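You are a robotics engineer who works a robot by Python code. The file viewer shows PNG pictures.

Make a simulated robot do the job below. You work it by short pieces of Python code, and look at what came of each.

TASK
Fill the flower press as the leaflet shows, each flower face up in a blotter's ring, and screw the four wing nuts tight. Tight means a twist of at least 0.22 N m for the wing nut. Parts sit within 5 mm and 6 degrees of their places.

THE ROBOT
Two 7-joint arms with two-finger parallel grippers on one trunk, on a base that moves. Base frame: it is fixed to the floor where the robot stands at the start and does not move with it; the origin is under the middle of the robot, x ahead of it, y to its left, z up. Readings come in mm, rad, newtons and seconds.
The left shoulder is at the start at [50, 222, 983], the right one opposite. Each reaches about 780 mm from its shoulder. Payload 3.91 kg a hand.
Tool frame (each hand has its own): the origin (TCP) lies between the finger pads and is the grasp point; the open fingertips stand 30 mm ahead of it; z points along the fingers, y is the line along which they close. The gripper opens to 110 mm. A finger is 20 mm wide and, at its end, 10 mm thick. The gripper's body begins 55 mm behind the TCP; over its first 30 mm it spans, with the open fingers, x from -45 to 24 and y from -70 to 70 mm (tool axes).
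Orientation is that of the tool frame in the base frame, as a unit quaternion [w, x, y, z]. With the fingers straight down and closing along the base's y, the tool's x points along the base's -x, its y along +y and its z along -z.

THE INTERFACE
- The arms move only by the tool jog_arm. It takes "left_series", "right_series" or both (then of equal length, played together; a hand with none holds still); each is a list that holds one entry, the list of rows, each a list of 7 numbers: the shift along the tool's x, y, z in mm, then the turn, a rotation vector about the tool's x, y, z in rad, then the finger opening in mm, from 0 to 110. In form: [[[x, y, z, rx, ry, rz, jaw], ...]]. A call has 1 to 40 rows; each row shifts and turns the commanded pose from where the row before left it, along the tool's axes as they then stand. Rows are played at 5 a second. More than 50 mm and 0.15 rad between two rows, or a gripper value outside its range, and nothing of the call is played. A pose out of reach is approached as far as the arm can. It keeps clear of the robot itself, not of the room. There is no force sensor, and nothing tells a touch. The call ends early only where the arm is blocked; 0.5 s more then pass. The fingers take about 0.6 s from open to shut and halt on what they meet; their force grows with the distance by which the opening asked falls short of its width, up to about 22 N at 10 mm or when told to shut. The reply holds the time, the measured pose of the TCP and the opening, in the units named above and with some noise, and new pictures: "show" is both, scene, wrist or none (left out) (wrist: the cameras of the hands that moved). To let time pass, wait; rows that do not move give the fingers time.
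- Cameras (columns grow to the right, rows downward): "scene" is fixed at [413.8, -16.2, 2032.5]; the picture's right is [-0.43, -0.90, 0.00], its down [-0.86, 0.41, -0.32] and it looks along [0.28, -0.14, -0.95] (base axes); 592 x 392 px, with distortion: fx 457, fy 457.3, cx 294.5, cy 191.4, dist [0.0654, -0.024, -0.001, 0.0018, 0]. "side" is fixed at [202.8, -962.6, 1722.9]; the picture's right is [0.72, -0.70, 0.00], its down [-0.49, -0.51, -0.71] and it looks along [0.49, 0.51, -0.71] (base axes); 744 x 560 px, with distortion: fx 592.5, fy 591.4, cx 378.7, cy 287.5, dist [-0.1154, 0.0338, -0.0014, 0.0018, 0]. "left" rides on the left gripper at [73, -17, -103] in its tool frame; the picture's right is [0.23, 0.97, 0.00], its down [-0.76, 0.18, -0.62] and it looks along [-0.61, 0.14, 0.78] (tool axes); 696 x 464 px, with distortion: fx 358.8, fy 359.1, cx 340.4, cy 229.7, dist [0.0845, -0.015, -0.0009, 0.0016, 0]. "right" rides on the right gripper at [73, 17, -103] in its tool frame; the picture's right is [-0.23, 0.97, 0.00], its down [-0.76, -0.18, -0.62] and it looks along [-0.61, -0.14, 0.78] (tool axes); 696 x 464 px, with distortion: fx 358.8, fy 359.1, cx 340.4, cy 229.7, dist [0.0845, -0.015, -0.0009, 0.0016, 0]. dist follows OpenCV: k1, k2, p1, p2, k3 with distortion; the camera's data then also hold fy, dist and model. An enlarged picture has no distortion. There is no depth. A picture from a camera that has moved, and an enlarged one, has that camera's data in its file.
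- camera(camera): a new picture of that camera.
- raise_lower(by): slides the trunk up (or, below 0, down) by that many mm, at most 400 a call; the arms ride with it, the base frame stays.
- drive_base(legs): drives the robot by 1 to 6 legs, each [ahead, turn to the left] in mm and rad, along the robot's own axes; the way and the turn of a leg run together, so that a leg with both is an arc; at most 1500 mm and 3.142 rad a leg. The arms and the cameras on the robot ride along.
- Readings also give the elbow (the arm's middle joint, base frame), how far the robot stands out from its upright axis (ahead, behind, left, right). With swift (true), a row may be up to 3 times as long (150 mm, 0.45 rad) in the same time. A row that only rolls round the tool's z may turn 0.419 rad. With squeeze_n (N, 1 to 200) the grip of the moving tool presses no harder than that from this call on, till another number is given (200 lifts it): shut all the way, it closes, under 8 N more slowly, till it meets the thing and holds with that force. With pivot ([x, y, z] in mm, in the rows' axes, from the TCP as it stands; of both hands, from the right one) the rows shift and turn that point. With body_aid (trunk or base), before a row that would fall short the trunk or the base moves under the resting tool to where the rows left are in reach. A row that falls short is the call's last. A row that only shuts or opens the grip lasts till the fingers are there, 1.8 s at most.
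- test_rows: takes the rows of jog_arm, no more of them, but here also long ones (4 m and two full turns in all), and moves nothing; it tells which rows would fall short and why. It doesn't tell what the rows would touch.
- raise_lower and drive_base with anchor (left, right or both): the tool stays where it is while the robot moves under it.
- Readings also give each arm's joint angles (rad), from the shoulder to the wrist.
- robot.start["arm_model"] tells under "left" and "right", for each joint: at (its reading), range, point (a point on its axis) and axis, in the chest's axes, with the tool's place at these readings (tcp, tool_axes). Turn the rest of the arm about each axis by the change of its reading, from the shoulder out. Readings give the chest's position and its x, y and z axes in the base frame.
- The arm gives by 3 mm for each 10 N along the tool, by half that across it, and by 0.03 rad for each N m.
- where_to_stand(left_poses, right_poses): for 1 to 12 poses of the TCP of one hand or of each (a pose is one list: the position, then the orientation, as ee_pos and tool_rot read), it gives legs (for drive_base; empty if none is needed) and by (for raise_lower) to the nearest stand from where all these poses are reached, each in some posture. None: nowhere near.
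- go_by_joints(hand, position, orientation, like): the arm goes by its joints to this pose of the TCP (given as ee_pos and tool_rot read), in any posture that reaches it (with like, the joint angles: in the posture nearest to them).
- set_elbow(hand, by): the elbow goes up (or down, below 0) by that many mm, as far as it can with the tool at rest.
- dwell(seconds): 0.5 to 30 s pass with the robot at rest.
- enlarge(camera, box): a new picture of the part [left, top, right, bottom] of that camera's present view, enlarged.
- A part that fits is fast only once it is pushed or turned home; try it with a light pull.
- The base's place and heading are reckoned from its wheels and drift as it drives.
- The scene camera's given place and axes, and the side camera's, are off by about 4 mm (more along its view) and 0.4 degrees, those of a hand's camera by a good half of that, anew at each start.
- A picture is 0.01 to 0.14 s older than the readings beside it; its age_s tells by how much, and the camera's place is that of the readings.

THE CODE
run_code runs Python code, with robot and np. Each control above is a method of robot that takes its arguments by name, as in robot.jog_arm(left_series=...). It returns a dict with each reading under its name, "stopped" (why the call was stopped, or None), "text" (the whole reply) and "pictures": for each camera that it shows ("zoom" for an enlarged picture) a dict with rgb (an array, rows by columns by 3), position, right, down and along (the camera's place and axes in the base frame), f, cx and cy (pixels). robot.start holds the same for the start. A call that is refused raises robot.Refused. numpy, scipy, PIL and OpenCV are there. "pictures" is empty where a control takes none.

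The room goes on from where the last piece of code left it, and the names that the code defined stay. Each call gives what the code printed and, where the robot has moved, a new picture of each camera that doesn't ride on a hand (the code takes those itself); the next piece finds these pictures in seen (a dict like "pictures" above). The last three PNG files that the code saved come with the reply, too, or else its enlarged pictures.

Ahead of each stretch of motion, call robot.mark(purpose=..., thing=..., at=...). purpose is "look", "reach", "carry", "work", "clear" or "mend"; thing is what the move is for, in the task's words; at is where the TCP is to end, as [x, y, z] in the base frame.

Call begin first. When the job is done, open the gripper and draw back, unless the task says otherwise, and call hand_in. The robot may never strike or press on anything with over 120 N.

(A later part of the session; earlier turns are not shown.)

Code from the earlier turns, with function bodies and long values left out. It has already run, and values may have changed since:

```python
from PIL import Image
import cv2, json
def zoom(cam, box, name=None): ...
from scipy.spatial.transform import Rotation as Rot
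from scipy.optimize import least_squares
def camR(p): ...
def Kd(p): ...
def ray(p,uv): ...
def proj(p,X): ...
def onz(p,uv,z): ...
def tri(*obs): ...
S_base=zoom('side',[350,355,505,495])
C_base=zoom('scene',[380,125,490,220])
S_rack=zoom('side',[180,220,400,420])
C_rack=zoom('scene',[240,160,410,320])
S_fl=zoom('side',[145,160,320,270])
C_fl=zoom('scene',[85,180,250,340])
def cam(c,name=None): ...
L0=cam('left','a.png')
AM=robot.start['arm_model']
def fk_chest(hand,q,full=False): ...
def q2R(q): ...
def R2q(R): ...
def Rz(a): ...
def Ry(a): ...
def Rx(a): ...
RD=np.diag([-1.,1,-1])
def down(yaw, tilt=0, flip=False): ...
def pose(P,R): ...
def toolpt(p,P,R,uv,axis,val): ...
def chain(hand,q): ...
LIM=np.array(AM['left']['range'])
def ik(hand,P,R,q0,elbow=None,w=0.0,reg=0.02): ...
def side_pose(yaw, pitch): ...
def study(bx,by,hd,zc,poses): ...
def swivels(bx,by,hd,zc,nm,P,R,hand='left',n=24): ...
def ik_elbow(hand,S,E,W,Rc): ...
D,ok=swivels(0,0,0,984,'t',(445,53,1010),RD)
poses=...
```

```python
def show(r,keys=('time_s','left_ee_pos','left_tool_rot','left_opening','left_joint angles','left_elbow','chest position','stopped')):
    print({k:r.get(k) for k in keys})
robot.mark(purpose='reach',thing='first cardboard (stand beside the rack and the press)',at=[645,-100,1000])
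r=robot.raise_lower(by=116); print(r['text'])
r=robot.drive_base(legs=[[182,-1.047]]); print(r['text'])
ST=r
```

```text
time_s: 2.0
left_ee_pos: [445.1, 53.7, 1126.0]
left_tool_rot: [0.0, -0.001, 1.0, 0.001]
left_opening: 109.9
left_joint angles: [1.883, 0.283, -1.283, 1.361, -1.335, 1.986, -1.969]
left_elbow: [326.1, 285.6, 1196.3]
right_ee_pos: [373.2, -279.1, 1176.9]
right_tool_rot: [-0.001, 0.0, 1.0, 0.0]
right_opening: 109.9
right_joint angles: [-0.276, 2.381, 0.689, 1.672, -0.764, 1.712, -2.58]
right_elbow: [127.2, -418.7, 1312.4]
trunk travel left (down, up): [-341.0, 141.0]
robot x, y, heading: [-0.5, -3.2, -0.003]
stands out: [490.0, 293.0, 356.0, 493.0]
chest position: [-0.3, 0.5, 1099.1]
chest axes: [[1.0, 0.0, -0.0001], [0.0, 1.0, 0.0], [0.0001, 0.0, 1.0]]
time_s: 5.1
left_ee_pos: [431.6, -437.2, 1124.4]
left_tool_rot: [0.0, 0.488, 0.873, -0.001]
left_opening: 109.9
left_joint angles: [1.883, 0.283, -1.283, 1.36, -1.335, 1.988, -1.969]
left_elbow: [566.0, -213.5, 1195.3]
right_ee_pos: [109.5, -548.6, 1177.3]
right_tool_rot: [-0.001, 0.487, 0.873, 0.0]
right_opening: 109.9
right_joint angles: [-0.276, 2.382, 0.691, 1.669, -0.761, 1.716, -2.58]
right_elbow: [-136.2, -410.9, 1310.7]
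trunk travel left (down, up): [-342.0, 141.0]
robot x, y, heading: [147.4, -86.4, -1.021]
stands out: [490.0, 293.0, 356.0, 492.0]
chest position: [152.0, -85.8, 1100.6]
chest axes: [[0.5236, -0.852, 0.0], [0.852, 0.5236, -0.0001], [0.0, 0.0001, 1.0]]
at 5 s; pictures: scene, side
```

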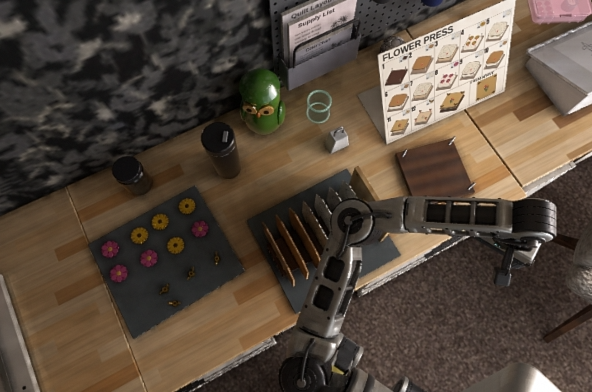

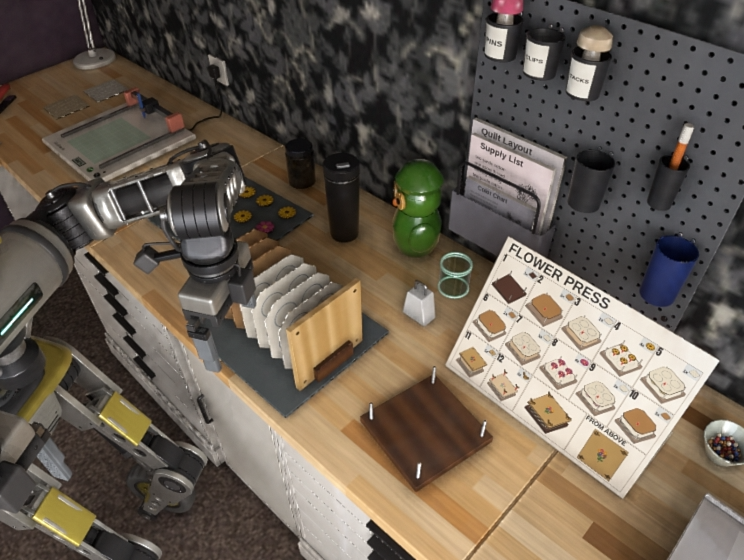

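```python
Sk=zoom('side',[60,340,300,560],'a.png')
Ck=zoom('scene',[260,290,420,392],'b.png')
L1=cam('left','c.png')
```

```text
at 5 s; pictures: a.png, b.png, c.png
```

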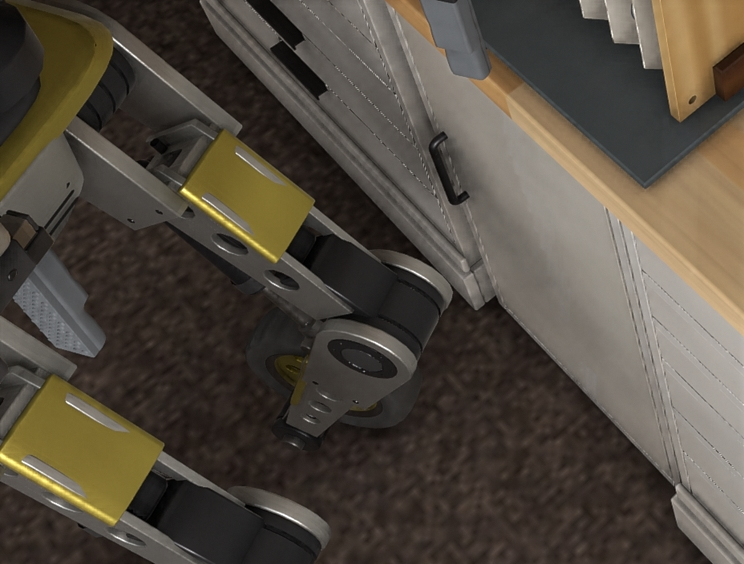

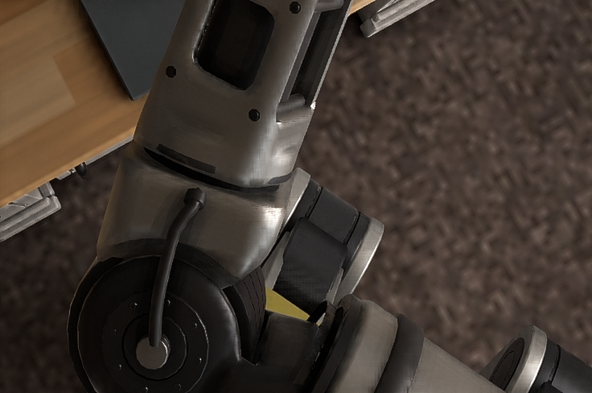

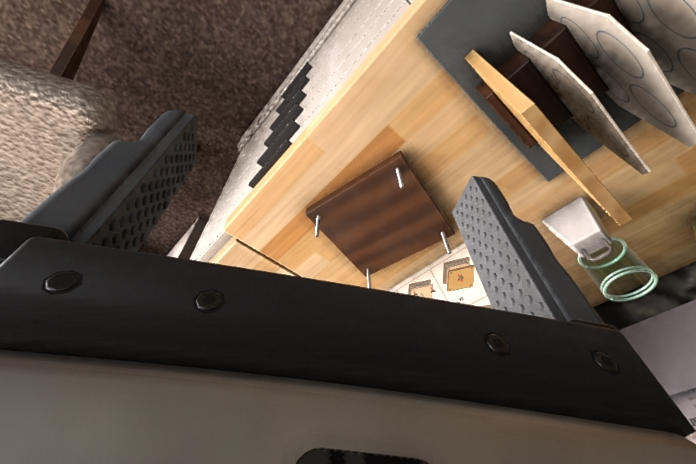

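```python
print(tri((Sk,(452,298)),(Ck,(306,174))), tri((Sk,(415,370)),(Ck,(380,225))))
print('handle',onz(Sk,(437,140),620),onz(Sk,(455,200),500), 'floor',onz(Sk,(497,305),0),onz(Sk,(480,308),0),onz(Sk,(672,485),30))
L1a=zoom('left',[290,130,480,300],'a.png')
L1b=zoom('left',[410,0,696,240],'b.png')
```

```text
(array([ 381.28, -175.38,  434.29]), [8.303056188231917, 8.303056188231908]) (array([ 314.67, -214.65,  433.49]), [8.560870415997712, 8.560870415997817])
handle [ 440.21 -142.71  620.  ] [ 440.25 -127.82  500.  ] floor [489.4  37.    0. ] [470.86  49.06   0.  ] [ 502.55 -320.99   30.  ]
at 5 s; pictures: a.png, b.png
```

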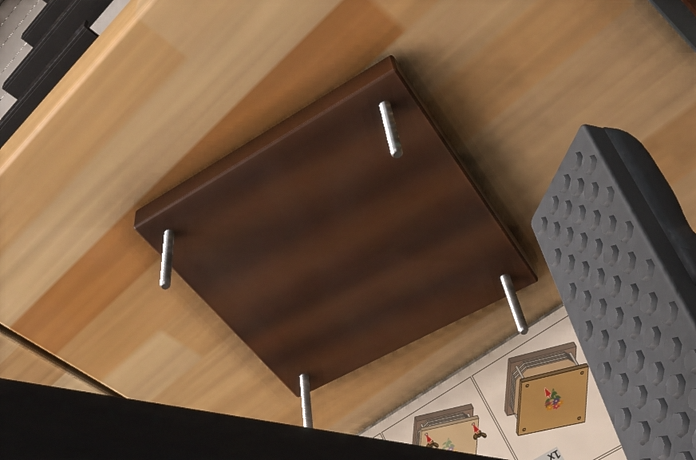

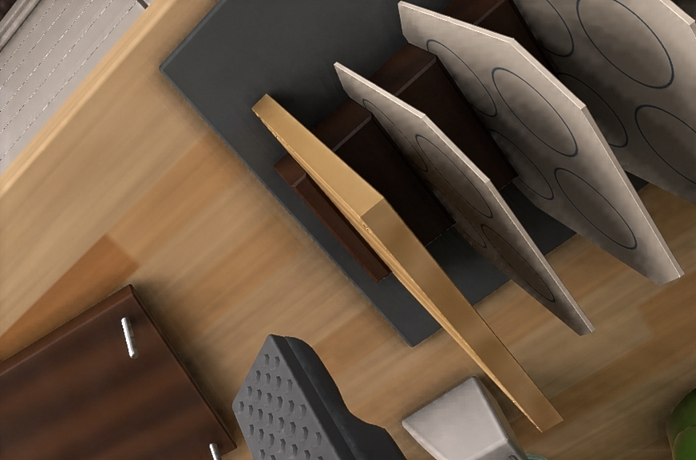

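```python
r=robot.drive_base(legs=[[82,-0.026]]); print(r['text'])
ST=r
L2=cam('left','a.png')
```

```text
time_s: 6.4
left_ee_pos: [463.1, -513.9, 1125.0]
left_tool_rot: [0.001, 0.498, 0.867, -0.001]
left_opening: 109.9
left_joint angles: [1.883, 0.281, -1.283, 1.36, -1.335, 1.988, -1.969]
left_elbow: [606.7, -292.6, 1197.1]
right_ee_pos: [139.3, -618.5, 1177.3]
right_tool_rot: [-0.001, 0.499, 0.866, 0.001]
right_opening: 109.9
right_joint angles: [-0.276, 2.384, 0.691, 1.669, -0.763, 1.716, -2.58]
right_elbow: [-104.7, -471.7, 1311.4]
trunk travel left (down, up): [-342.0, 141.0]
robot x, y, heading: [196.9, -154.5, -1.047]
stands out: [490.0, 293.0, 355.0, 492.0]
chest position: [193.9, -155.5, 1099.5]
chest axes: [[0.5017, -0.8651, -0.0004], [0.8651, 0.5017, 0.0], [0.0002, -0.0003, 1.0]]
at 6 s; pictures: scene, side, a.png
```

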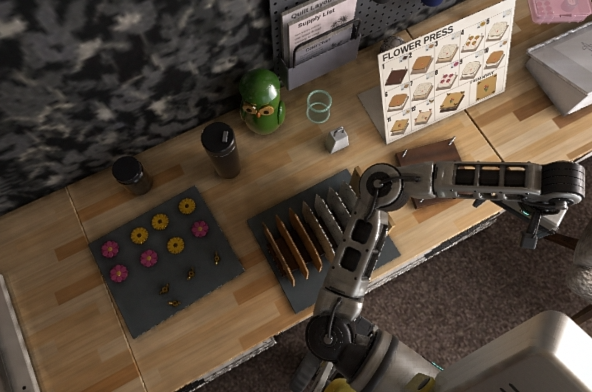

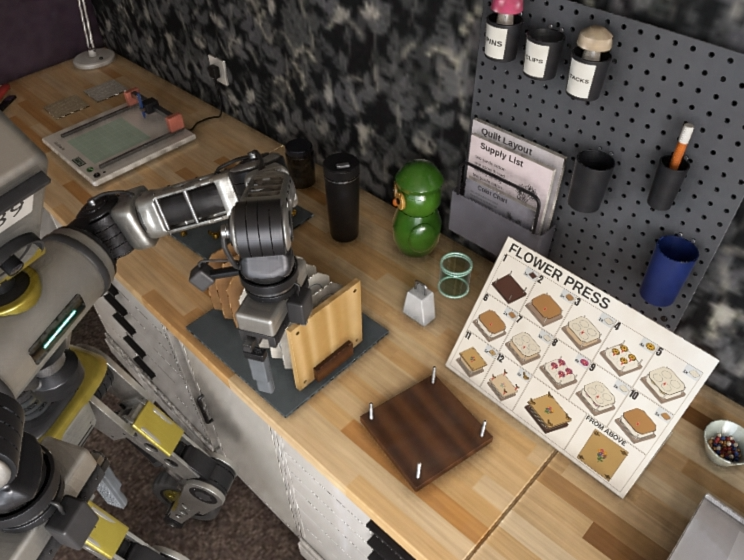

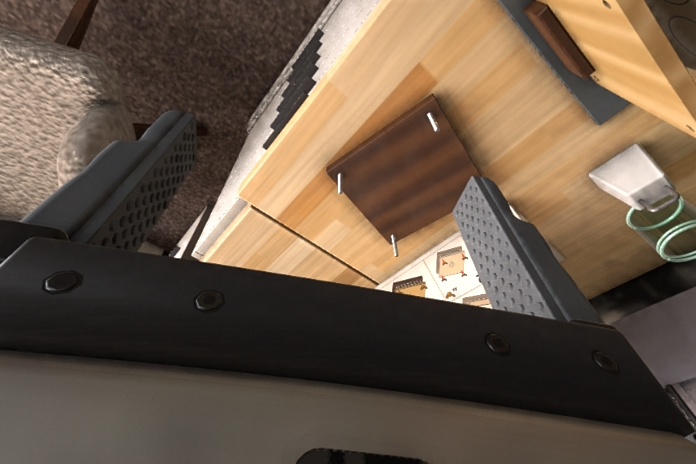

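```python
ps=[robot.camera(camera='left') for i in range(8)]
print(ps[0]['text'], ps[0]['taken'])
np.set_printoptions(precision=4)
for r in ps: p=r['pictures']['left']; print(p['position'],p['right'],p['along'])
np.set_printoptions(precision=2)
L2a=zoom('left',[310,80,500,270],'a.png')
L2b=zoom('left',[490,0,696,200],'b.png')
R2=cam('right','c.png')
```

```text
taken 
[ 412.7 -458.9 1227.9] [ 0.7287  0.6848 -0.0007] [ 0.4276 -0.4558 -0.7806]
[ 412.7 -458.9 1227.9] [ 0.7287  0.6848 -0.0007] [ 0.4276 -0.4558 -0.7806]
[ 412.7 -458.9 1227.9] [ 0.7287  0.6848 -0.0007] [ 0.4276 -0.4558 -0.7806]
[ 412.7 -458.9 1227.9] [ 0.7287  0.6848 -0.0007] [ 0.4276 -0.4558 -0.7806]
[ 412.7 -458.9 1227.9] [ 0.7287  0.6848 -0.0007] [ 0.4276 -0.4558 -0.7806]
[ 412.7 -458.9 1227.9] [ 0.7287  0.6848 -0.0007] [ 0.4276 -0.4558 -0.7806]
[ 412.7 -458.9 1227.9] [ 0.7287  0.6848 -0.0007] [ 0.4276 -0.4558 -0.7806]
[ 412.7 -458.9 1227.9] [ 0.7287  0.6848 -0.0007] [ 0.4276 -0.4558 -0.7806]
at 6 s; pictures: a.png, b.png, c.png
```

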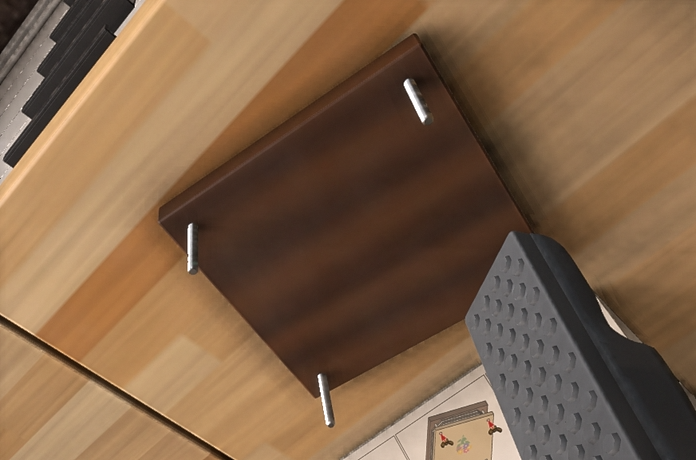

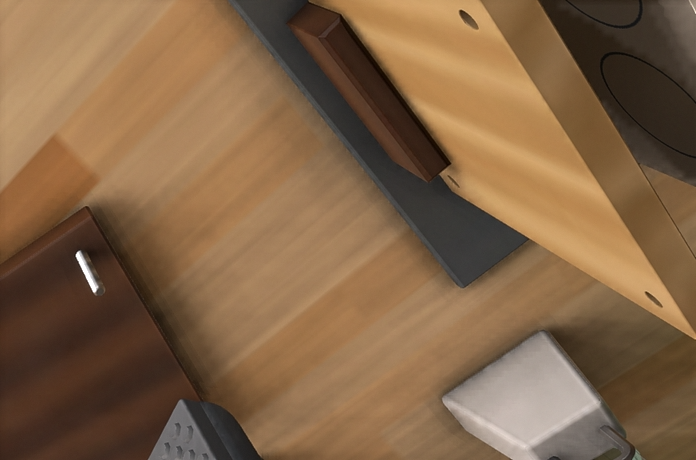

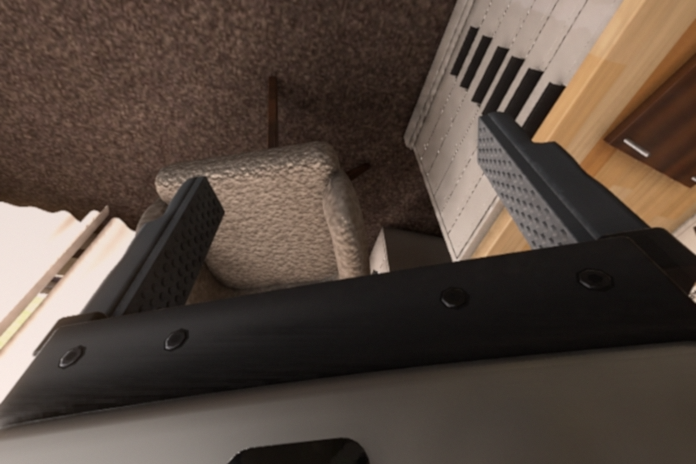

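```python
from scipy.spatial.transform import Slerp
from scipy.interpolate import CubicSpline, PchipInterpolator
LOG=[]
def cur(hand='left'):
    return np.array(ST[hand+'_ee_pos'],float), q2R(ST[hand+'_tool_rot'])
CMD={}
CMD['left']=cur('left'); CMD['right']=cur('right'); JAW={'left':110.,'right':110.}
def rows_from(P0,R0,pts):
    rows=[]
    for P,R,j in pts:
        rows.append([float(v) for v in list(R0.T@(P-P0))+list(Rot.from_matrix(R0.T@R).as_rotvec())+[j]]); P0,R0=P,R
    return rows
def dense(P0,R0,j0,wps,N=600,smooth=True):
    # wps: list of (P,R,jaw or None); corners rounded by a shape-keeping spline
    Ps=[np.array(P0,float)];Rs=[R0];js=[j0]
    for w in wps:
        Ps.append(np.array(w[0],float)); Rs.append(w[1]); js.append(js[-1] if len(w)<3 or w[2] is None else w[2])
    d=[max(np.linalg.norm(Ps[i+1]-Ps[i])/48,np.linalg.norm(Rot.from_matrix(Rs[i].T@Rs[i+1]).as_rotvec())/0.145,1e-3) for i in range(len(Ps)-1)]
    s=np.concatenate([[0],np.cumsum(d)]); t=np.linspace(0,s[-1],N)
    Ps=np.array(Ps)
    P=PchipInterpolator(s,Ps)(t) if (smooth and len(s)>2) else np.array([np.interp(t,s,Ps[:,k]) for k in range(3)]).T
    R=Slerp(s,Rot.from_matrix(np.array(Rs)))(t); j=np.interp(t,s,js)
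    return P,R,j
def timed(P,R,j,v=46,w=0.14,acc=16,vend=None,nmin=1):
    # v mm/row, w rad/row, ease in and out
    ds=np.maximum(np.linalg.norm(np.diff(P,axis=0),axis=1),(R[:-1].inv()*R[1:]).magnitude()*v/w)+1e-9
    s=np.concatenate([[0],np.cumsum(ds)]); L=s[-1]; sm=(s[1:]+s[:-1])/2
    vel=np.minimum(v,np.minimum(np.sqrt(2*acc*sm+(acc/2)**2),np.sqrt(2*acc*(L-sm)+(acc/2)**2)))
    T=np.concatenate([[0],np.cumsum(ds/vel)]); n=max(nmin,int(np.ceil(T[-1])))
    tt=np.linspace(0,T[-1],n+1)[1:]; tt[-1]=T[-1]
    Pn=np.array([np.interp(tt,T,P[:,k]) for k in range(3)]).T; Rn=Slerp(T,R)(np.clip(tt,0,T[-1])).as_matrix(); jn=np.interp(tt,T,j)
    return [(Pn[i],Rn[i],float(np.clip(jn[i],0,110))) for i in range(n)]
def plan(wps,hand='left',start=None,smooth=True,**kw):
    P0,R0,j0=start if start else (*CMD[hand],JAW[hand])
    return timed(*dense(P0,R0,j0,wps,smooth=smooth),**kw)
def test(pts,hand='left'):
    rows=rows_from(*CMD[hand],pts)
    if len(rows)>40:
        k=int(np.ceil(len(pts)/39)); sub=pts[k-1::k]
        if (len(pts))%k: sub=sub+[pts[-1]]
        rows=rows_from(*CMD[hand],sub)
    r=robot.test_rows(**{hand+'_series':[rows]}); print(len(pts),'rows:',r['text']); return r
def play(pts,hand='left',quiet=False,**kw):
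    global ST
    while pts:
        part,pts=pts[:40],pts[40:]
        rows=rows_from(*CMD[hand],part)
        r=robot.jog_arm(**{hand+'_series':[rows]},**kw); ST=r
        JAW[hand]=part[-1][2]
        if r['stopped']:
            print('STOPPED',r['text']); CMD[hand]=cur(hand); raise RuntimeError('stopped')
        CMD[hand]=(part[-1][0],part[-1][1])
    P,R=cur(hand); LOG.append((hand,CMD[hand],r))
    if not quiet: print(f"t={r['time_s']} P",P,'dP',P-CMD[hand][0],'dR',np.degrees(Rot.from_matrix(R@CMD[hand][1].T).as_rotvec()),'jaw',r[hand+'_opening'],'q',np.array(r[hand+'_joint angles']),'elb',np.array(r[hand+'_elbow']).round(),'chest z',r['chest position'][2])
    return r
for p,st in ((L0,robot.start),(L2,ST)):
    P=np.array(st['left_ee_pos']);R=q2R(st['left_tool_rot'])
    print(R.T@(p['position']-P),(camR(p)@R).round(4).tolist())
for nm,uv,z in [('NL top',(427,118),814),('NL bot',(409,84),762),('NR top',(192,269),814),('NR bot',(192,228),762),('FR top',(330,422),814),('FR bot',(322,378),762)]:
    print(nm,onz(L2a,uv,z))
pts=plan([((560,-440,1110),down(185,0,True)),((640,-320,1085),down(250,0,True),60),((650,-200,1050),down(310,0,True)),((645,-100,1000),down(4,0,True),24)])
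r=test(pts); print(r.keys())
```

```text
[  72.8   -15.9  -102.23] [[0.2284, 0.9736, 0.0031], [-0.7592, 0.1803, -0.6253], [-0.6094, 0.1404, 0.7804]]
[  72.62  -15.9  -103.09] [[0.2244, 0.9745, -0.0006], [-0.7623, 0.175, -0.623], [-0.607, 0.1403, 0.7822]]
NL top [ 618.26 -509.49  814.  ]
NL bot [ 621.42 -510.65  762.  ]
NR top [ 594.05 -653.18  814.  ]
NR bot [ 596.77 -656.2   762.  ]
FR top [ 737.14 -677.    814.  ]
FR bot [ 742.82 -680.96  762.  ]
33 rows: left hand would fall short: row 25, 26, 27, 28, 29, 30, 31, 32, 33 (row 25: joint 1, 6 at its end (1 is at the shoulder); short by 9.0 mm and 0.07 rad; another posture of the arm reaches the last pose; with body_aid the robot looks for a place from which the rows are in reach)
dict_keys(['stopped', 'text', 'left hand would fall short', 'pictures'])
at 6 s; pictures: scene, side
```

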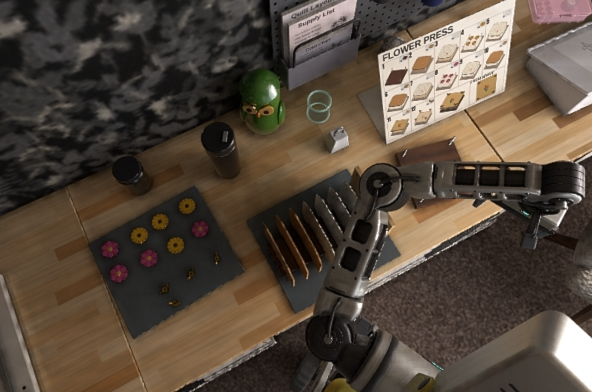

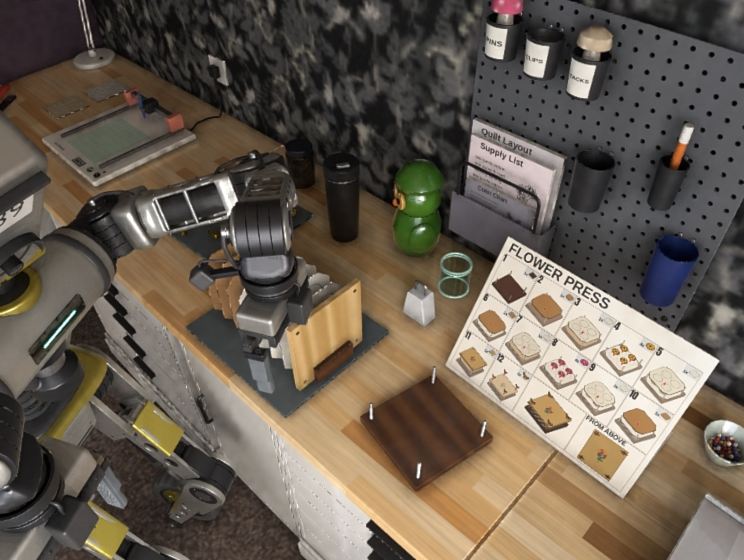

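```python
def chestT():
    return np.array(ST['chest position'],float), np.array(ST['chest axes'],float).T
c,Rb=chestT(); print(Rb)
q=np.array(ST['left_joint angles']); p,r_=fk_chest('left',q); print(Rb@p+c, Rb.T@p+c, ST['left_ee_pos'])
```

```text
[[ 0.5   0.87  0.  ]
 [-0.87  0.5  -0.  ]
 [-0.    0.    1.  ]]
[ 462.83 -513.73 1125.38] [ 371.25  255.82 1125.63] [463.1, -513.9, 1125.0]
at 6 s; pictures: none, as the robot has not moved
```

```python
def emu(pts,q=None,hand='left',CT=None,verbose=3,sub=3,start=None):
    c,Rb=CT if CT else chestT(); q=np.array(ST[hand+'_joint angles'] if q is None else q,float); out=[]
    p0,r0=fk_chest(hand,q)
    for i,(P,R,j) in enumerate(pts):
        Pc=Rb.T@(P-c); Rc=Rb.T@R; sl=Slerp([0,1],Rot.from_matrix([r0,Rc]))
        for k in list(range(1,sub+1))+[sub]*2:
            Pt=p0+(Pc-p0)*k/sub; Rt=sl(k/sub).as_matrix()
            p,r,pp,ax=fk_chest(hand,q,True)
            J=np.vstack([np.cross(ax,p-pp).T/1000,ax.T*0.3]); e=np.concatenate([(Pt-p)/1000,Rot.from_matrix(Rt@r.T).as_rotvec()*0.3])
            free=np.ones(7,bool)
            for it in range(3):
                Jf=J*free; dq=Jf.T@np.linalg.solve(Jf@Jf.T+1e-5*np.eye(6),e)
                bad=((q+dq>LIM[:,1])|(q+dq<LIM[:,0]))&free
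                if not bad.any(): break
                free&=~bad
            q=np.clip(q+dq,LIM[:,0],LIM[:,1])
        p,r,pp,ax=fk_chest(hand,q,True); p0,r0=Pc,Rc
        err=np.linalg.norm(p-Pc); out.append((q.copy(),Rb@pp[3]+c,err))
        if verbose and (i%verbose==0 or i==len(pts)-1): print(i+1,P.round(),q,(Rb@pp[3]+c).round(),round(err,1))
    return out
o=emu(pts,verbose=2)
```

```text
1 [ 468. -512. 1125.] [ 1.88  0.3  -1.29  1.37 -1.33  1.99 -1.92] [ 608. -290. 1194.] 0.0
3 [ 488. -500. 1122.] [ 1.88  0.37 -1.3   1.42 -1.32  1.98 -1.72] [ 624. -275. 1192.] 0.0
5 [ 512. -483. 1119.] [ 1.88  0.46 -1.31  1.48 -1.31  1.98 -1.48] [ 642. -254. 1189.] 0.0
7 [ 536. -464. 1115.] [ 1.89  0.56 -1.33  1.55 -1.29  1.98 -1.23] [ 658. -231. 1186.] 0.0
9 [ 558. -443. 1111.] [ 1.9   0.66 -1.34  1.62 -1.27  1.97 -0.99] [ 672. -205. 1183.] 0.0
11 [ 580. -418. 1106.] [ 1.9   0.77 -1.36  1.68 -1.26  1.97 -0.76] [ 685. -176. 1178.] 0.0
13 [ 604. -390. 1100.] [ 1.91  0.89 -1.38  1.75 -1.25  1.97 -0.54] [ 695. -143. 1172.] 0.0
15 [ 625. -359. 1094.] [ 1.93  1.01 -1.39  1.82 -1.25  1.98 -0.32] [ 702. -108. 1164.] 0.0
17 [ 638. -328. 1087.] [ 1.94  1.12 -1.41  1.89 -1.24  1.98 -0.09] [ 704.  -74. 1156.] 0.0
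19 [ 643. -297. 1079.] [ 1.96  1.23 -1.42  1.98 -1.23  1.99  0.16] [ 702.  -42. 1147.] 0.0
21 [ 647. -265. 1071.] [ 1.97  1.35 -1.42  2.06 -1.22  2.    0.4 ] [ 697.  -10. 1135.] 0.0
23 [ 649. -233. 1061.] [ 2.03  1.47 -1.48  2.13 -1.21  2.01  0.63] [ 688.   23. 1123.] 0.0
25 [ 650. -202. 1051.] [ 1.39  1.6  -0.83  2.21 -1.21  2.01  0.84] [ 673.   56. 1112.] 0.7
27 [ 650. -172. 1039.] [ 1.38  1.77 -0.87  2.27 -1.2   1.93  1.01] [ 646.   96. 1121.] 0.0
29 [ 649. -143. 1024.] [ 1.37  1.94 -0.93  2.32 -1.2   1.84  1.16] [ 613.  131. 1130.] 0.0
31 [ 647. -115. 1009.] [ 1.37  2.1  -1.01  2.37 -1.22  1.76  1.31] [ 576.  158. 1137.] 0.0
33 [ 645. -100. 1000.] [ 1.37  2.17 -1.05  2.39 -1.23  1.72  1.39] [ 557.  170. 1140.] 0.0
at 6 s; pictures: none, as the robot has not moved
```

```python
def lean(R,heading,deg):
    # lean the fingers of R toward 'heading' by deg
    return Rz(heading)@Ry(-deg)@Rz(-heading)@R
wA=[((560,-450,1080),down(185,0,True)),((650,-350,1030),lean(down(250,0,True),-20,6),60)]
wB=[((685,-210,990),lean(down(310,0,True),0,12)),((648,-100,985),down(4,0,True),24)]
ptsA=plan(wA); ptsB=plan(wB,start=ptsA[-1])
o=emu(ptsA+ptsB,verbose=2); r=test(ptsA+ptsB)
```

```text
1 [ 467. -512. 1123.] [ 1.88  0.3  -1.29  1.37 -1.34  1.98 -1.93] [ 609. -291. 1193.] 0.0
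3 [ 486. -502. 1115.] [ 1.87  0.37 -1.3   1.43 -1.33  1.97 -1.73] [ 624. -276. 1188.] 0.0
5 [ 510. -488. 1104.] [ 1.86  0.46 -1.32  1.5  -1.32  1.95 -1.49] [ 642. -257. 1182.] 0.0
7 [ 532. -472. 1094.] [ 1.85  0.55 -1.34  1.57 -1.32  1.94 -1.25] [ 659. -235. 1176.] 0.0
9 [ 555. -454. 1083.] [ 1.84  0.65 -1.36  1.63 -1.32  1.92 -1.02] [ 673. -212. 1170.] 0.0
11 [ 577. -435. 1071.] [ 1.83  0.75 -1.38  1.71 -1.34  1.89 -0.79] [ 686. -185. 1163.] 0.0
13 [ 598. -413. 1060.] [ 1.83  0.86 -1.4   1.79 -1.36  1.87 -0.56] [ 696. -156. 1156.] 0.0
15 [ 619. -389. 1048.] [ 1.83  0.97 -1.42  1.87 -1.39  1.86 -0.34] [ 703. -125. 1149.] 0.0
17 [ 640. -364. 1036.] [ 1.82  1.08 -1.44  1.93 -1.43  1.85 -0.14] [ 707.  -93. 1141.] 0.0
19 [ 650. -350. 1030.] [ 1.82  1.13 -1.45  1.97 -1.44  1.84 -0.03] [ 707.  -77. 1137.] 0.0
21 [ 659. -331. 1023.] [ 1.81  1.21 -1.46  2.02 -1.47  1.83  0.07] [ 706.  -55. 1131.] 0.0
23 [ 672. -294. 1009.] [ 1.8   1.35 -1.47  2.11 -1.51  1.82  0.28] [ 700.  -14. 1121.] 0.0
25 [ 681. -258.  998.] [ 1.8   1.49 -1.48  2.2  -1.54  1.82  0.49] [ 688.   23. 1111.] 0.0
27 [ 685. -224.  991.] [ 1.8   1.61 -1.48  2.27 -1.57  1.84  0.7 ] [ 673.   56. 1103.] 0.0
29 [ 684. -191.  989.] [ 1.81  1.72 -1.47  2.31 -1.55  1.86  0.89] [ 655.   84. 1095.] 0.0
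31 [ 677. -159.  987.] [ 1.82  1.84 -1.46  2.33 -1.49  1.89  1.08] [ 634.  110. 1087.] 0.0
33 [ 665. -129.  985.] [ 1.83  1.96 -1.44  2.37 -1.43  1.92  1.26] [ 609.  135. 1077.] 0.0
35 [ 651. -105.  985.] [ 1.84  2.07 -1.41  2.4  -1.37  1.94  1.42] [ 583.  154. 1069.] 0.0
36 [ 648. -100.  985.] [ 1.84  2.1  -1.41  2.4  -1.36  1.94  1.45] [ 578.  158. 1067.] 0.0
36 rows: every row is in reach
at 6 s; pictures: scene, side
```

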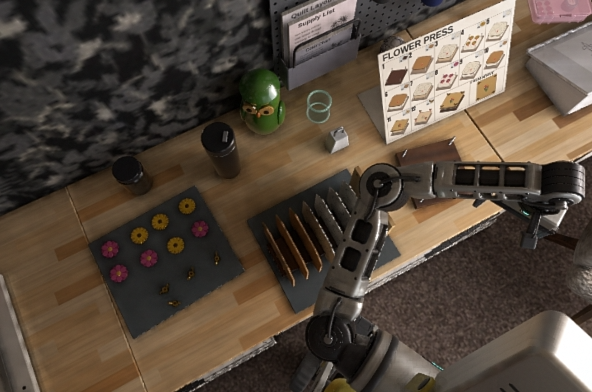

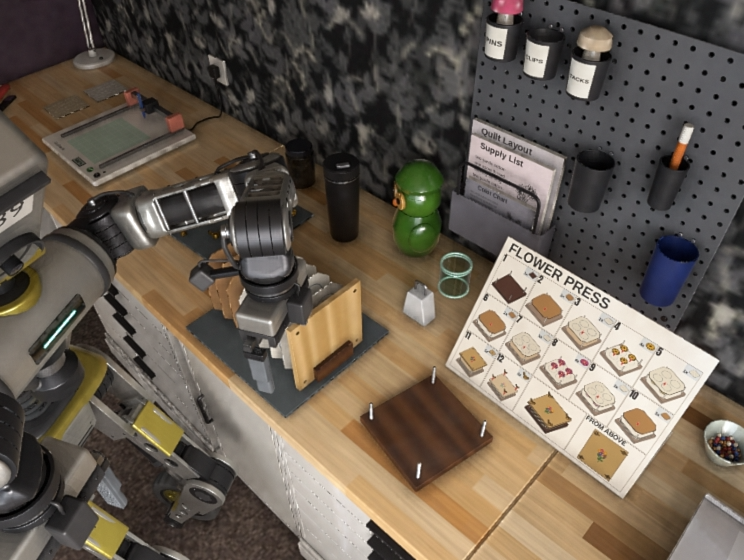

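```python
robot.mark(purpose='reach',thing='first cardboard',at=[648,-170,910])
r=play(ptsA)
L3=cam('left','a.png')
P,R=CMD['left']; print(R.T@(L3['position']-P),(camR(L3)@R).round(4).tolist())
```

```text
t=10.9 P [ 650.2 -351.1 1031.5] dP [ 0.2 -1.1  1.5] dR [-0.13 -0.24 -0.07] jaw 60.3 q [ 2.18  1.11 -1.89  1.96 -1.35  1.69 -0.06] elb [ 698.  -65. 1178.] chest z 1098.5
[  73.12  -18.47 -103.34] [[0.2276, 0.9737, 0.0028], [-0.7616, 0.1798, -0.6226], [-0.6067, 0.1395, 0.7826]]
at 11 s; pictures: scene, side, a.png
```

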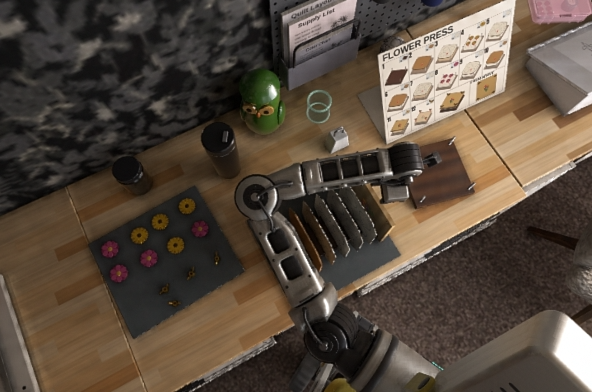

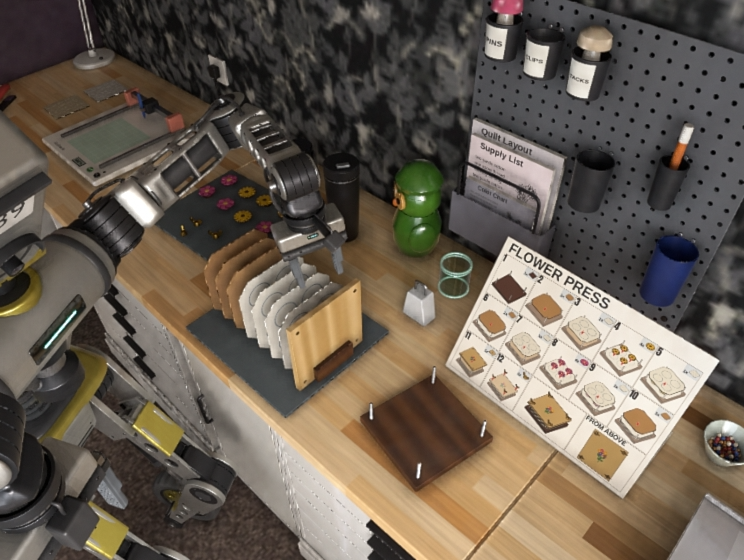

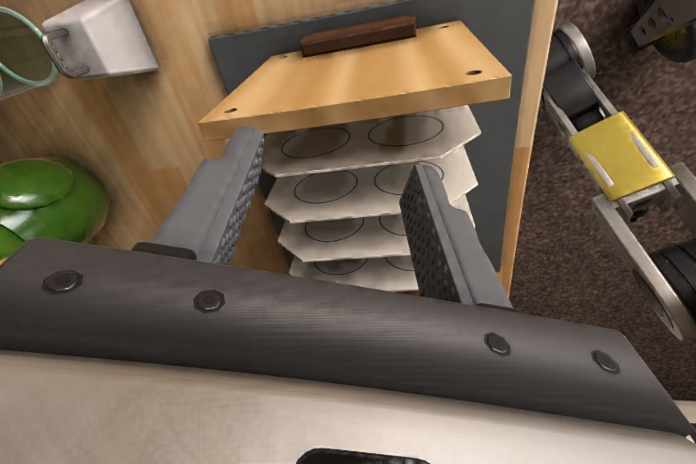

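```python
L3a=zoom('left',[180,0,540,240],'a.png')
L3b=zoom('left',[240,100,500,300],'b.png')
def ovl(p,segs=(),pts=(),name='o.png',scale=1,col=(0,255,255),gain=1.0,box=None):
    im=np.clip(p['rgb'].astype(float)*gain,0,255).astype(np.uint8); ox=oy=0
    if box is not None: ox,oy=box[:2]; im=im[box[1]:box[3],box[0]:box[2]]
    im=np.ascontiguousarray(cv2.resize(im,None,fx=scale,fy=scale,interpolation=cv2.INTER_CUBIC))
    f=lambda uv:((uv-[ox,oy]+0.5)*scale-0.5)*16
    for a,b in segs:
        X=np.linspace(a,b,12)
        if (((X-p['position'])@np.array(p['along']))<15).any(): continue
        cv2.polylines(im,[np.clip(f(proj(p,X)),-1e6,1e6).astype(np.int32)],False,col,1,cv2.LINE_AA,4)
    for X in pts:
        u=np.clip(f(proj(p,X))[0],-1e6,1e6).astype(int); cv2.circle(im,(int(u[0]),int(u[1])),40,(255,0,0),1,cv2.LINE_AA,4)
    Image.fromarray(im).save(name)
S_r2=zoom('side',[195,225,310,330],'c.png')
```

```text
at 11 s; pictures: a.png, b.png, c.png
```

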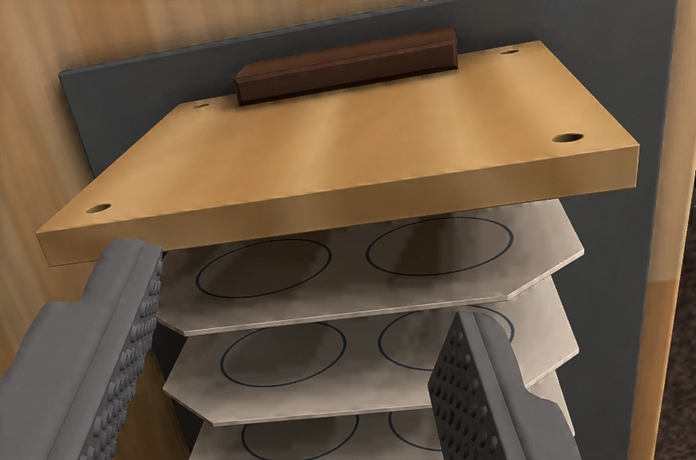

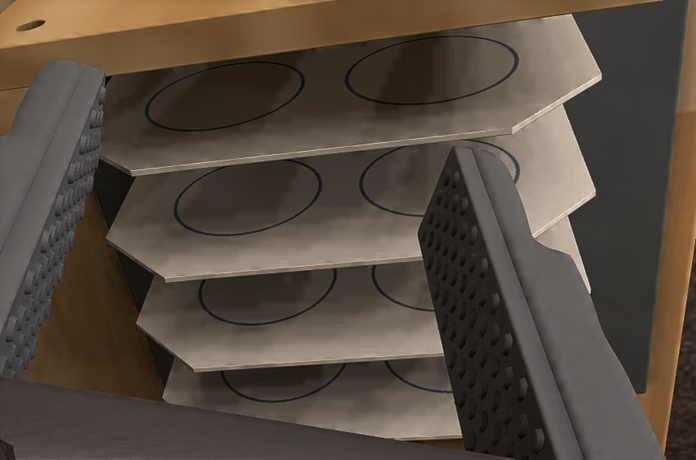

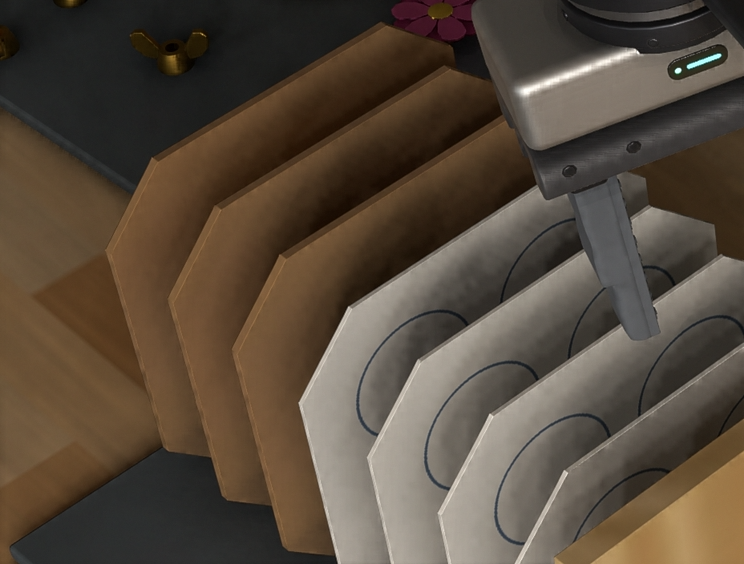

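```python
OBS=[] # (picture, group, name, uv)
def add(p,g,d):
    for k,v in d.items(): OBS.append((p,g,k,np.array(v,float)))
add(S_base,'side',{'tFL':(396,47),'tNL':(147,190),'tNR':(338,431),'tFR':(597,262),'bFL':(391,109),'bNL':(149,251),'bNR':(333,488),'bFR':(584,322),'cNL':(105,242),'cNR':(325,531),'cFR':(629,327)})
add(C_base,'scene',{'tFL':(181,102),'tNL':(256,295),'tNR':(458,240),'tFR':(377,50),'bFL':(166,130),'bNL':(237,317),'bNR':(433,264),'bFR':(356,80),'cNL':(223,343),'cNR':(459,277)})
add(L1a,'L1',{'tNL':(397,152),'bNL':(383,106),'tNR':(165,284),'bNR':(167,234),'tFL':(522,329),'bFL':(505,279),'bFR':(304,378)})
add(L2a,'L2',{'tNL':(426,118),'bNL':(409,84),'tNR':(192,269),'bNR':(192,228),'tFR':(330,422),'bFR':(322,378)})
add(L3a,'L3',{'lTNR':(639,145),'lTNL':(636,186),'lTFR':(37,233),'lTFL':(49,266),'lBNR':(540,41),'lBFR':(181,103),'hTN':(568,138),'hTF':(98,208),'hBN':(510,51),'hBF':(201,105),'mFR':(60,72)})
add(S_rack,'side',{'lTNR':(379,312),'lTNL':(366,305),'lTFR':(572,168),'lTFL':(560,163),'lBNR':(403,478),'lBFR':(577,336),'hTN':(398,316),'hTF':(556,199),'hBN':(418,451),'hBF':(562,334),'mNR':(365,548),'mFR':(651,311),'mNL':(83,300)})
add(C_rack,'scene',{'lTNR':(470,160),'lTNL':(461,165),'lTFR':(378,14),'lTFL':(369,19),'mNR':(482,233),'mFR':(349,21),'mNL':(225,377)})
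add(L1b,'L1',{'lTNR':(360,217),'lTNL':(383,197),'lTFR':(541,432),'lTFL':(562,421),'lBNR':(251,109),'mNR':(161,68),'mFR':(412,345),'b4TN':(486,181),'b4TF':(590,332),'b4NT':(423,112),'b3NT':(514,39),'b3TN':(583,107),'b3TF':(682,276)})
add(L2b,'L2',{'hTN':(468,19),'hTF':(653,299),'hBF':(453,182),'mFR':(463,286)})
add(L3b,'L3',{'b4TN':(512,131),'b4TF':(132,173),'b4NT':(601,76),'b3TF':(166,279),'b3NT':(595,195),'b2TF':(196,369),'b2NT':(590,292)})
add(S_r2,'side',{'b2NT':(369,456),'b2TF':(649,206),'b3TN':(491,413),'b3NT':(440,514),'b3TF':(722,256),'b4TN':(566,470)})
for nm,s,c in [('p1',(362,137),(155,170)),('p2',(269,182),(176,229)),('p3',(347,236),(249,192)),('p4',(514,334),(373,120)),('y1',(438,188),(225,136)),('y2',(513,223),(275,102)),('y3',(607,273),(342,63)),('y4',(421,288),(314,160)),('n2',(225,312),(288,268)),('n3',(306,363),(352,230))]:
    add(S_fl,'side',{nm:s}); add(C_fl,'scene',{nm:c})
def corr(p,x):
    q=dict(p); Rc=camR(p); U,_,Vt=np.linalg.svd(Rc); Rc=U@Vt
    q['position']=np.array(p['position'])+Rc.T@x[:3]; Rn=Rot.from_rotvec(np.radians(x[3:])).as_matrix()@Rc
    q['right'],q['down'],q['along']=Rn; return q
CAL={'side':np.zeros(6),'scene':np.zeros(6),'hand':np.zeros(6)}
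def qproj(p,X):
    if 'dist' in p: return proj(p,X)
    Xc=(np.array(X).reshape(-1,3)-p['position'])@camR(p).T; return Xc[:,:2]/Xc[:,2:]*p['f']+[p['cx'],p['cy']]
def BA(loose=('L1',),extra=None,verbose=True):
    names=sorted({o[2] for o in OBS}); names=[n for n in names if len({o[1] for o in OBS if o[2]==n})>1]
    groups=sorted({o[1] for o in OBS}-{'side','scene'}); G=['side','scene','hand']+groups
    X0=np.array([tri(*[(o[0],o[3]) for o in OBS if o[2]==n])[0] for n in names])
    sig={'side':[6,6,6,.45,.45,.45],'scene':[6,6,6,.45,.45,.45],'hand':[1.5,1.5,2.5,.2,.2,.2]}
    for g in groups: sig[g]=[1.5,1.5,.6,.2,.2,.2] if g in loose else [.6,.6,.6,.12,.12,.12]
    sg=np.array([sig[g] for g in G]); by={}
    for o in OBS:
        if o[2] in names: by.setdefault(id(o[0]),[o[0],o[1],[],[]]); by[id(o[0])][2].append(names.index(o[2])); by[id(o[0])][3].append(o[3])
    def f(x):
        C=x[:6*len(G)].reshape(-1,6); X=x[6*len(G):].reshape(-1,3); r=[]
        for p,g,idx,uv in by.values():
            cc=C[G.index(g)]+(C[2] if g in groups else 0)
            r.append((qproj(corr(p,cc),X[idx])-np.array(uv)).ravel()/1.0)
        r.append((C/sg).ravel())
        if extra: r.append(extra(dict(zip(names,X))))
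        return np.concatenate(r)
    s=least_squares(f,np.concatenate([np.zeros(6*len(G)),X0.ravel()]),loss='soft_l1',f_scale=2)
    C=s.x[:6*len(G)].reshape(-1,6); X=s.x[6*len(G):].reshape(-1,3)
    for g,c in zip(G,C): CAL[g]=c; print(g,c)
    for p,g,idx,uv in by.values():
        e=qproj(corr(p,CAL[g]+(CAL['hand'] if g in groups else 0)),X[idx])-np.array(uv)
        if verbose: print(g,'rms',np.sqrt((e**2).mean()).round(2),[(names[i],ee.round(1).tolist()) for i,ee in zip(idx,e) if np.abs(ee).max()>2])
    return dict(zip(names,X))
def flat(X):
    r=[]
    for grp in (['tFL','tNL','tNR','tFR'],['bFL','bNL','bNR','bFR'],['mNL','mNR','mFR'],['p1','p2','p3','p4','y1','y2','y3','y4'],['lTNR','lTFR']):
        z=np.array([X[k][2] for k in grp]); r+=list((z-z.mean())/0.4)
    for k in ('FL','NL','NR','FR'): r+=list((X['t'+k]-X['b'+k])[:2]/0.3)
    return np.array(r)
PT=BA(extra=flat)
for k,v in PT.items(): print(k,v)
```

```text
side [ 2.41  0.97 -1.05 -0.21  0.12  0.15]
scene [-3.87 -3.41  0.   -0.27  0.26  0.26]
hand [ 1.64  0.22  0.39  0.07  0.07 -0.09]
L1 [-0.51  0.38  0.19 -0.01 -0.04 -0.07]
L2 [ 0.15  0.08 -0.29 -0.03  0.02 -0.02]
L3 [ 0.16 -0.11  0.11  0.06  0.02  0.01]
side rms 0.98 [('bFR', [0.4, -2.1])]
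scene rms 0.54 []
L1 rms 0.98 []
L2 rms 1.07 [('bFR', [-0.5, -2.0])]
L3 rms 0.5 []
side rms 0.82 [('mNR', [-2.1, 1.4])]
scene rms 0.6 []
L1 rms 0.83 []
L2 rms 0.32 []
L3 rms 0.51 []
side rms 0.67 []
side rms 0.18 []
scene rms 0.25 []
b2NT [ 568.38 -234.33  887.69]
b2TF [ 707.96 -227.23  917.  ]
b3NT [ 570.54 -273.47  886.48]
b3TF [ 710.8  -267.02  916.7 ]
b3TN [ 598.9  -272.94  917.02]
b4NT [ 572.18 -313.39  884.44]
b4TF [ 712.76 -307.7   917.4 ]
b4TN [ 601.62 -312.8   915.99]
bFL [ 770.33 -536.07  758.18]
bFR [ 745.25 -681.94  758.27]
bNL [ 624.21 -510.97  758.05]
bNR [ 598.89 -657.07  758.15]
cNL [ 612.3  -492.74  756.88]
cNR [ 582.08 -668.39  756.17]
hBF [ 733.57 -352.16  763.73]
hBN [ 585.82 -360.18  762.86]
hTF [ 734.29 -351.57  909.86]
hTN [ 585.96 -359.72  909.85]
lBFR [ 748.57 -351.18  748.02]
lBNR [ 570.2  -360.45  745.99]
lTFL [ 748.87 -339.78  926.82]
lTFR [ 749.42 -350.57  926.48]
lTNL [ 569.61 -349.34  925.79]
lTNR [ 570.63 -360.59  926.44]
mFR [ 810.57 -370.32  743.7 ]
mNL [494.54 -49.35 743.9 ]
mNR [ 513.01 -386.61  743.81]
n2 [706.02 246.87 757.01]
n3 [714.57 166.92 757.78]
p1 [875.46 345.74 760.01]
p2 [800.78 345.03 759.97]
p3 [804.69 257.02 760.01]
p4 [822.68  98.26 759.97]
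tFL [ 770.29 -535.88  806.89]
tFR [ 745.29 -681.74  806.84]
tNL [ 624.16 -510.66  806.81]
tNR [ 598.99 -656.74  806.72]
y1 [878.59 260.04 759.99]
y2 [891.68 193.52 759.94]
y3 [902.7  106.71 760.06]
y4 [807.66 177.24 760.02]
at 11 s; pictures: none, as the robot has not moved
```

```python
def cal(p,g): return corr(p,CAL[g])
def octa(h=85.,c=29.):
    return np.array([(h,h-c),(h-c,h),(-h+c,h),(-h,h-c),(-h,-h+c),(-h+c,-h),(h-c,-h),(h,-h+c)])
def loop(X): return [(X[i],X[(i+1)%len(X)]) for i in range(len(X))]
RY=3.05; ru=Rz(RY)@[1,0,0]; rv=Rz(RY)@[0,1,0]; ez=np.array([0,0,1.])
b4c=np.array([657.1,-309.6,831.7])
SH={n:b4c+rv*40*i for i,n in enumerate(['b4','b3','b2','b1','c3','c2','c1'])}
def sheet3(C,u,v,h=85.,c=29.): return np.array([C+u*a+v*b for a,b in octa(h,c)])
segs=[]
for n,C in SH.items(): segs+=loop(sheet3(C-rv*(2 if n[0]=='c' else .75),ru,ez))
ovl(cal(S_r2,'side'),segs,name='a.png',scale=1.5)
ovl(cal(L3b,'hand'),segs[:32],name='b.png',scale=1.5)
C_r2=zoom('scene',[250,190,350,290])
ovl(cal(C_r2,'scene'),segs,name='c.png',scale=2,gain=1.5)
print(SH)
```

```text
{'b4': array([ 657.1, -309.6,  831.7]), 'b3': array([ 654.97, -269.66,  831.7 ]), 'b2': array([ 652.84, -229.71,  831.7 ]), 'b1': array([ 650.72, -189.77,  831.7 ]), 'c3': array([ 648.59, -149.83,  831.7 ]), 'c2': array([ 646.46, -109.88,  831.7 ]), 'c1': array([644.33, -69.94, 831.7 ])}
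at 11 s; pictures: a.png, b.png, c.png
```

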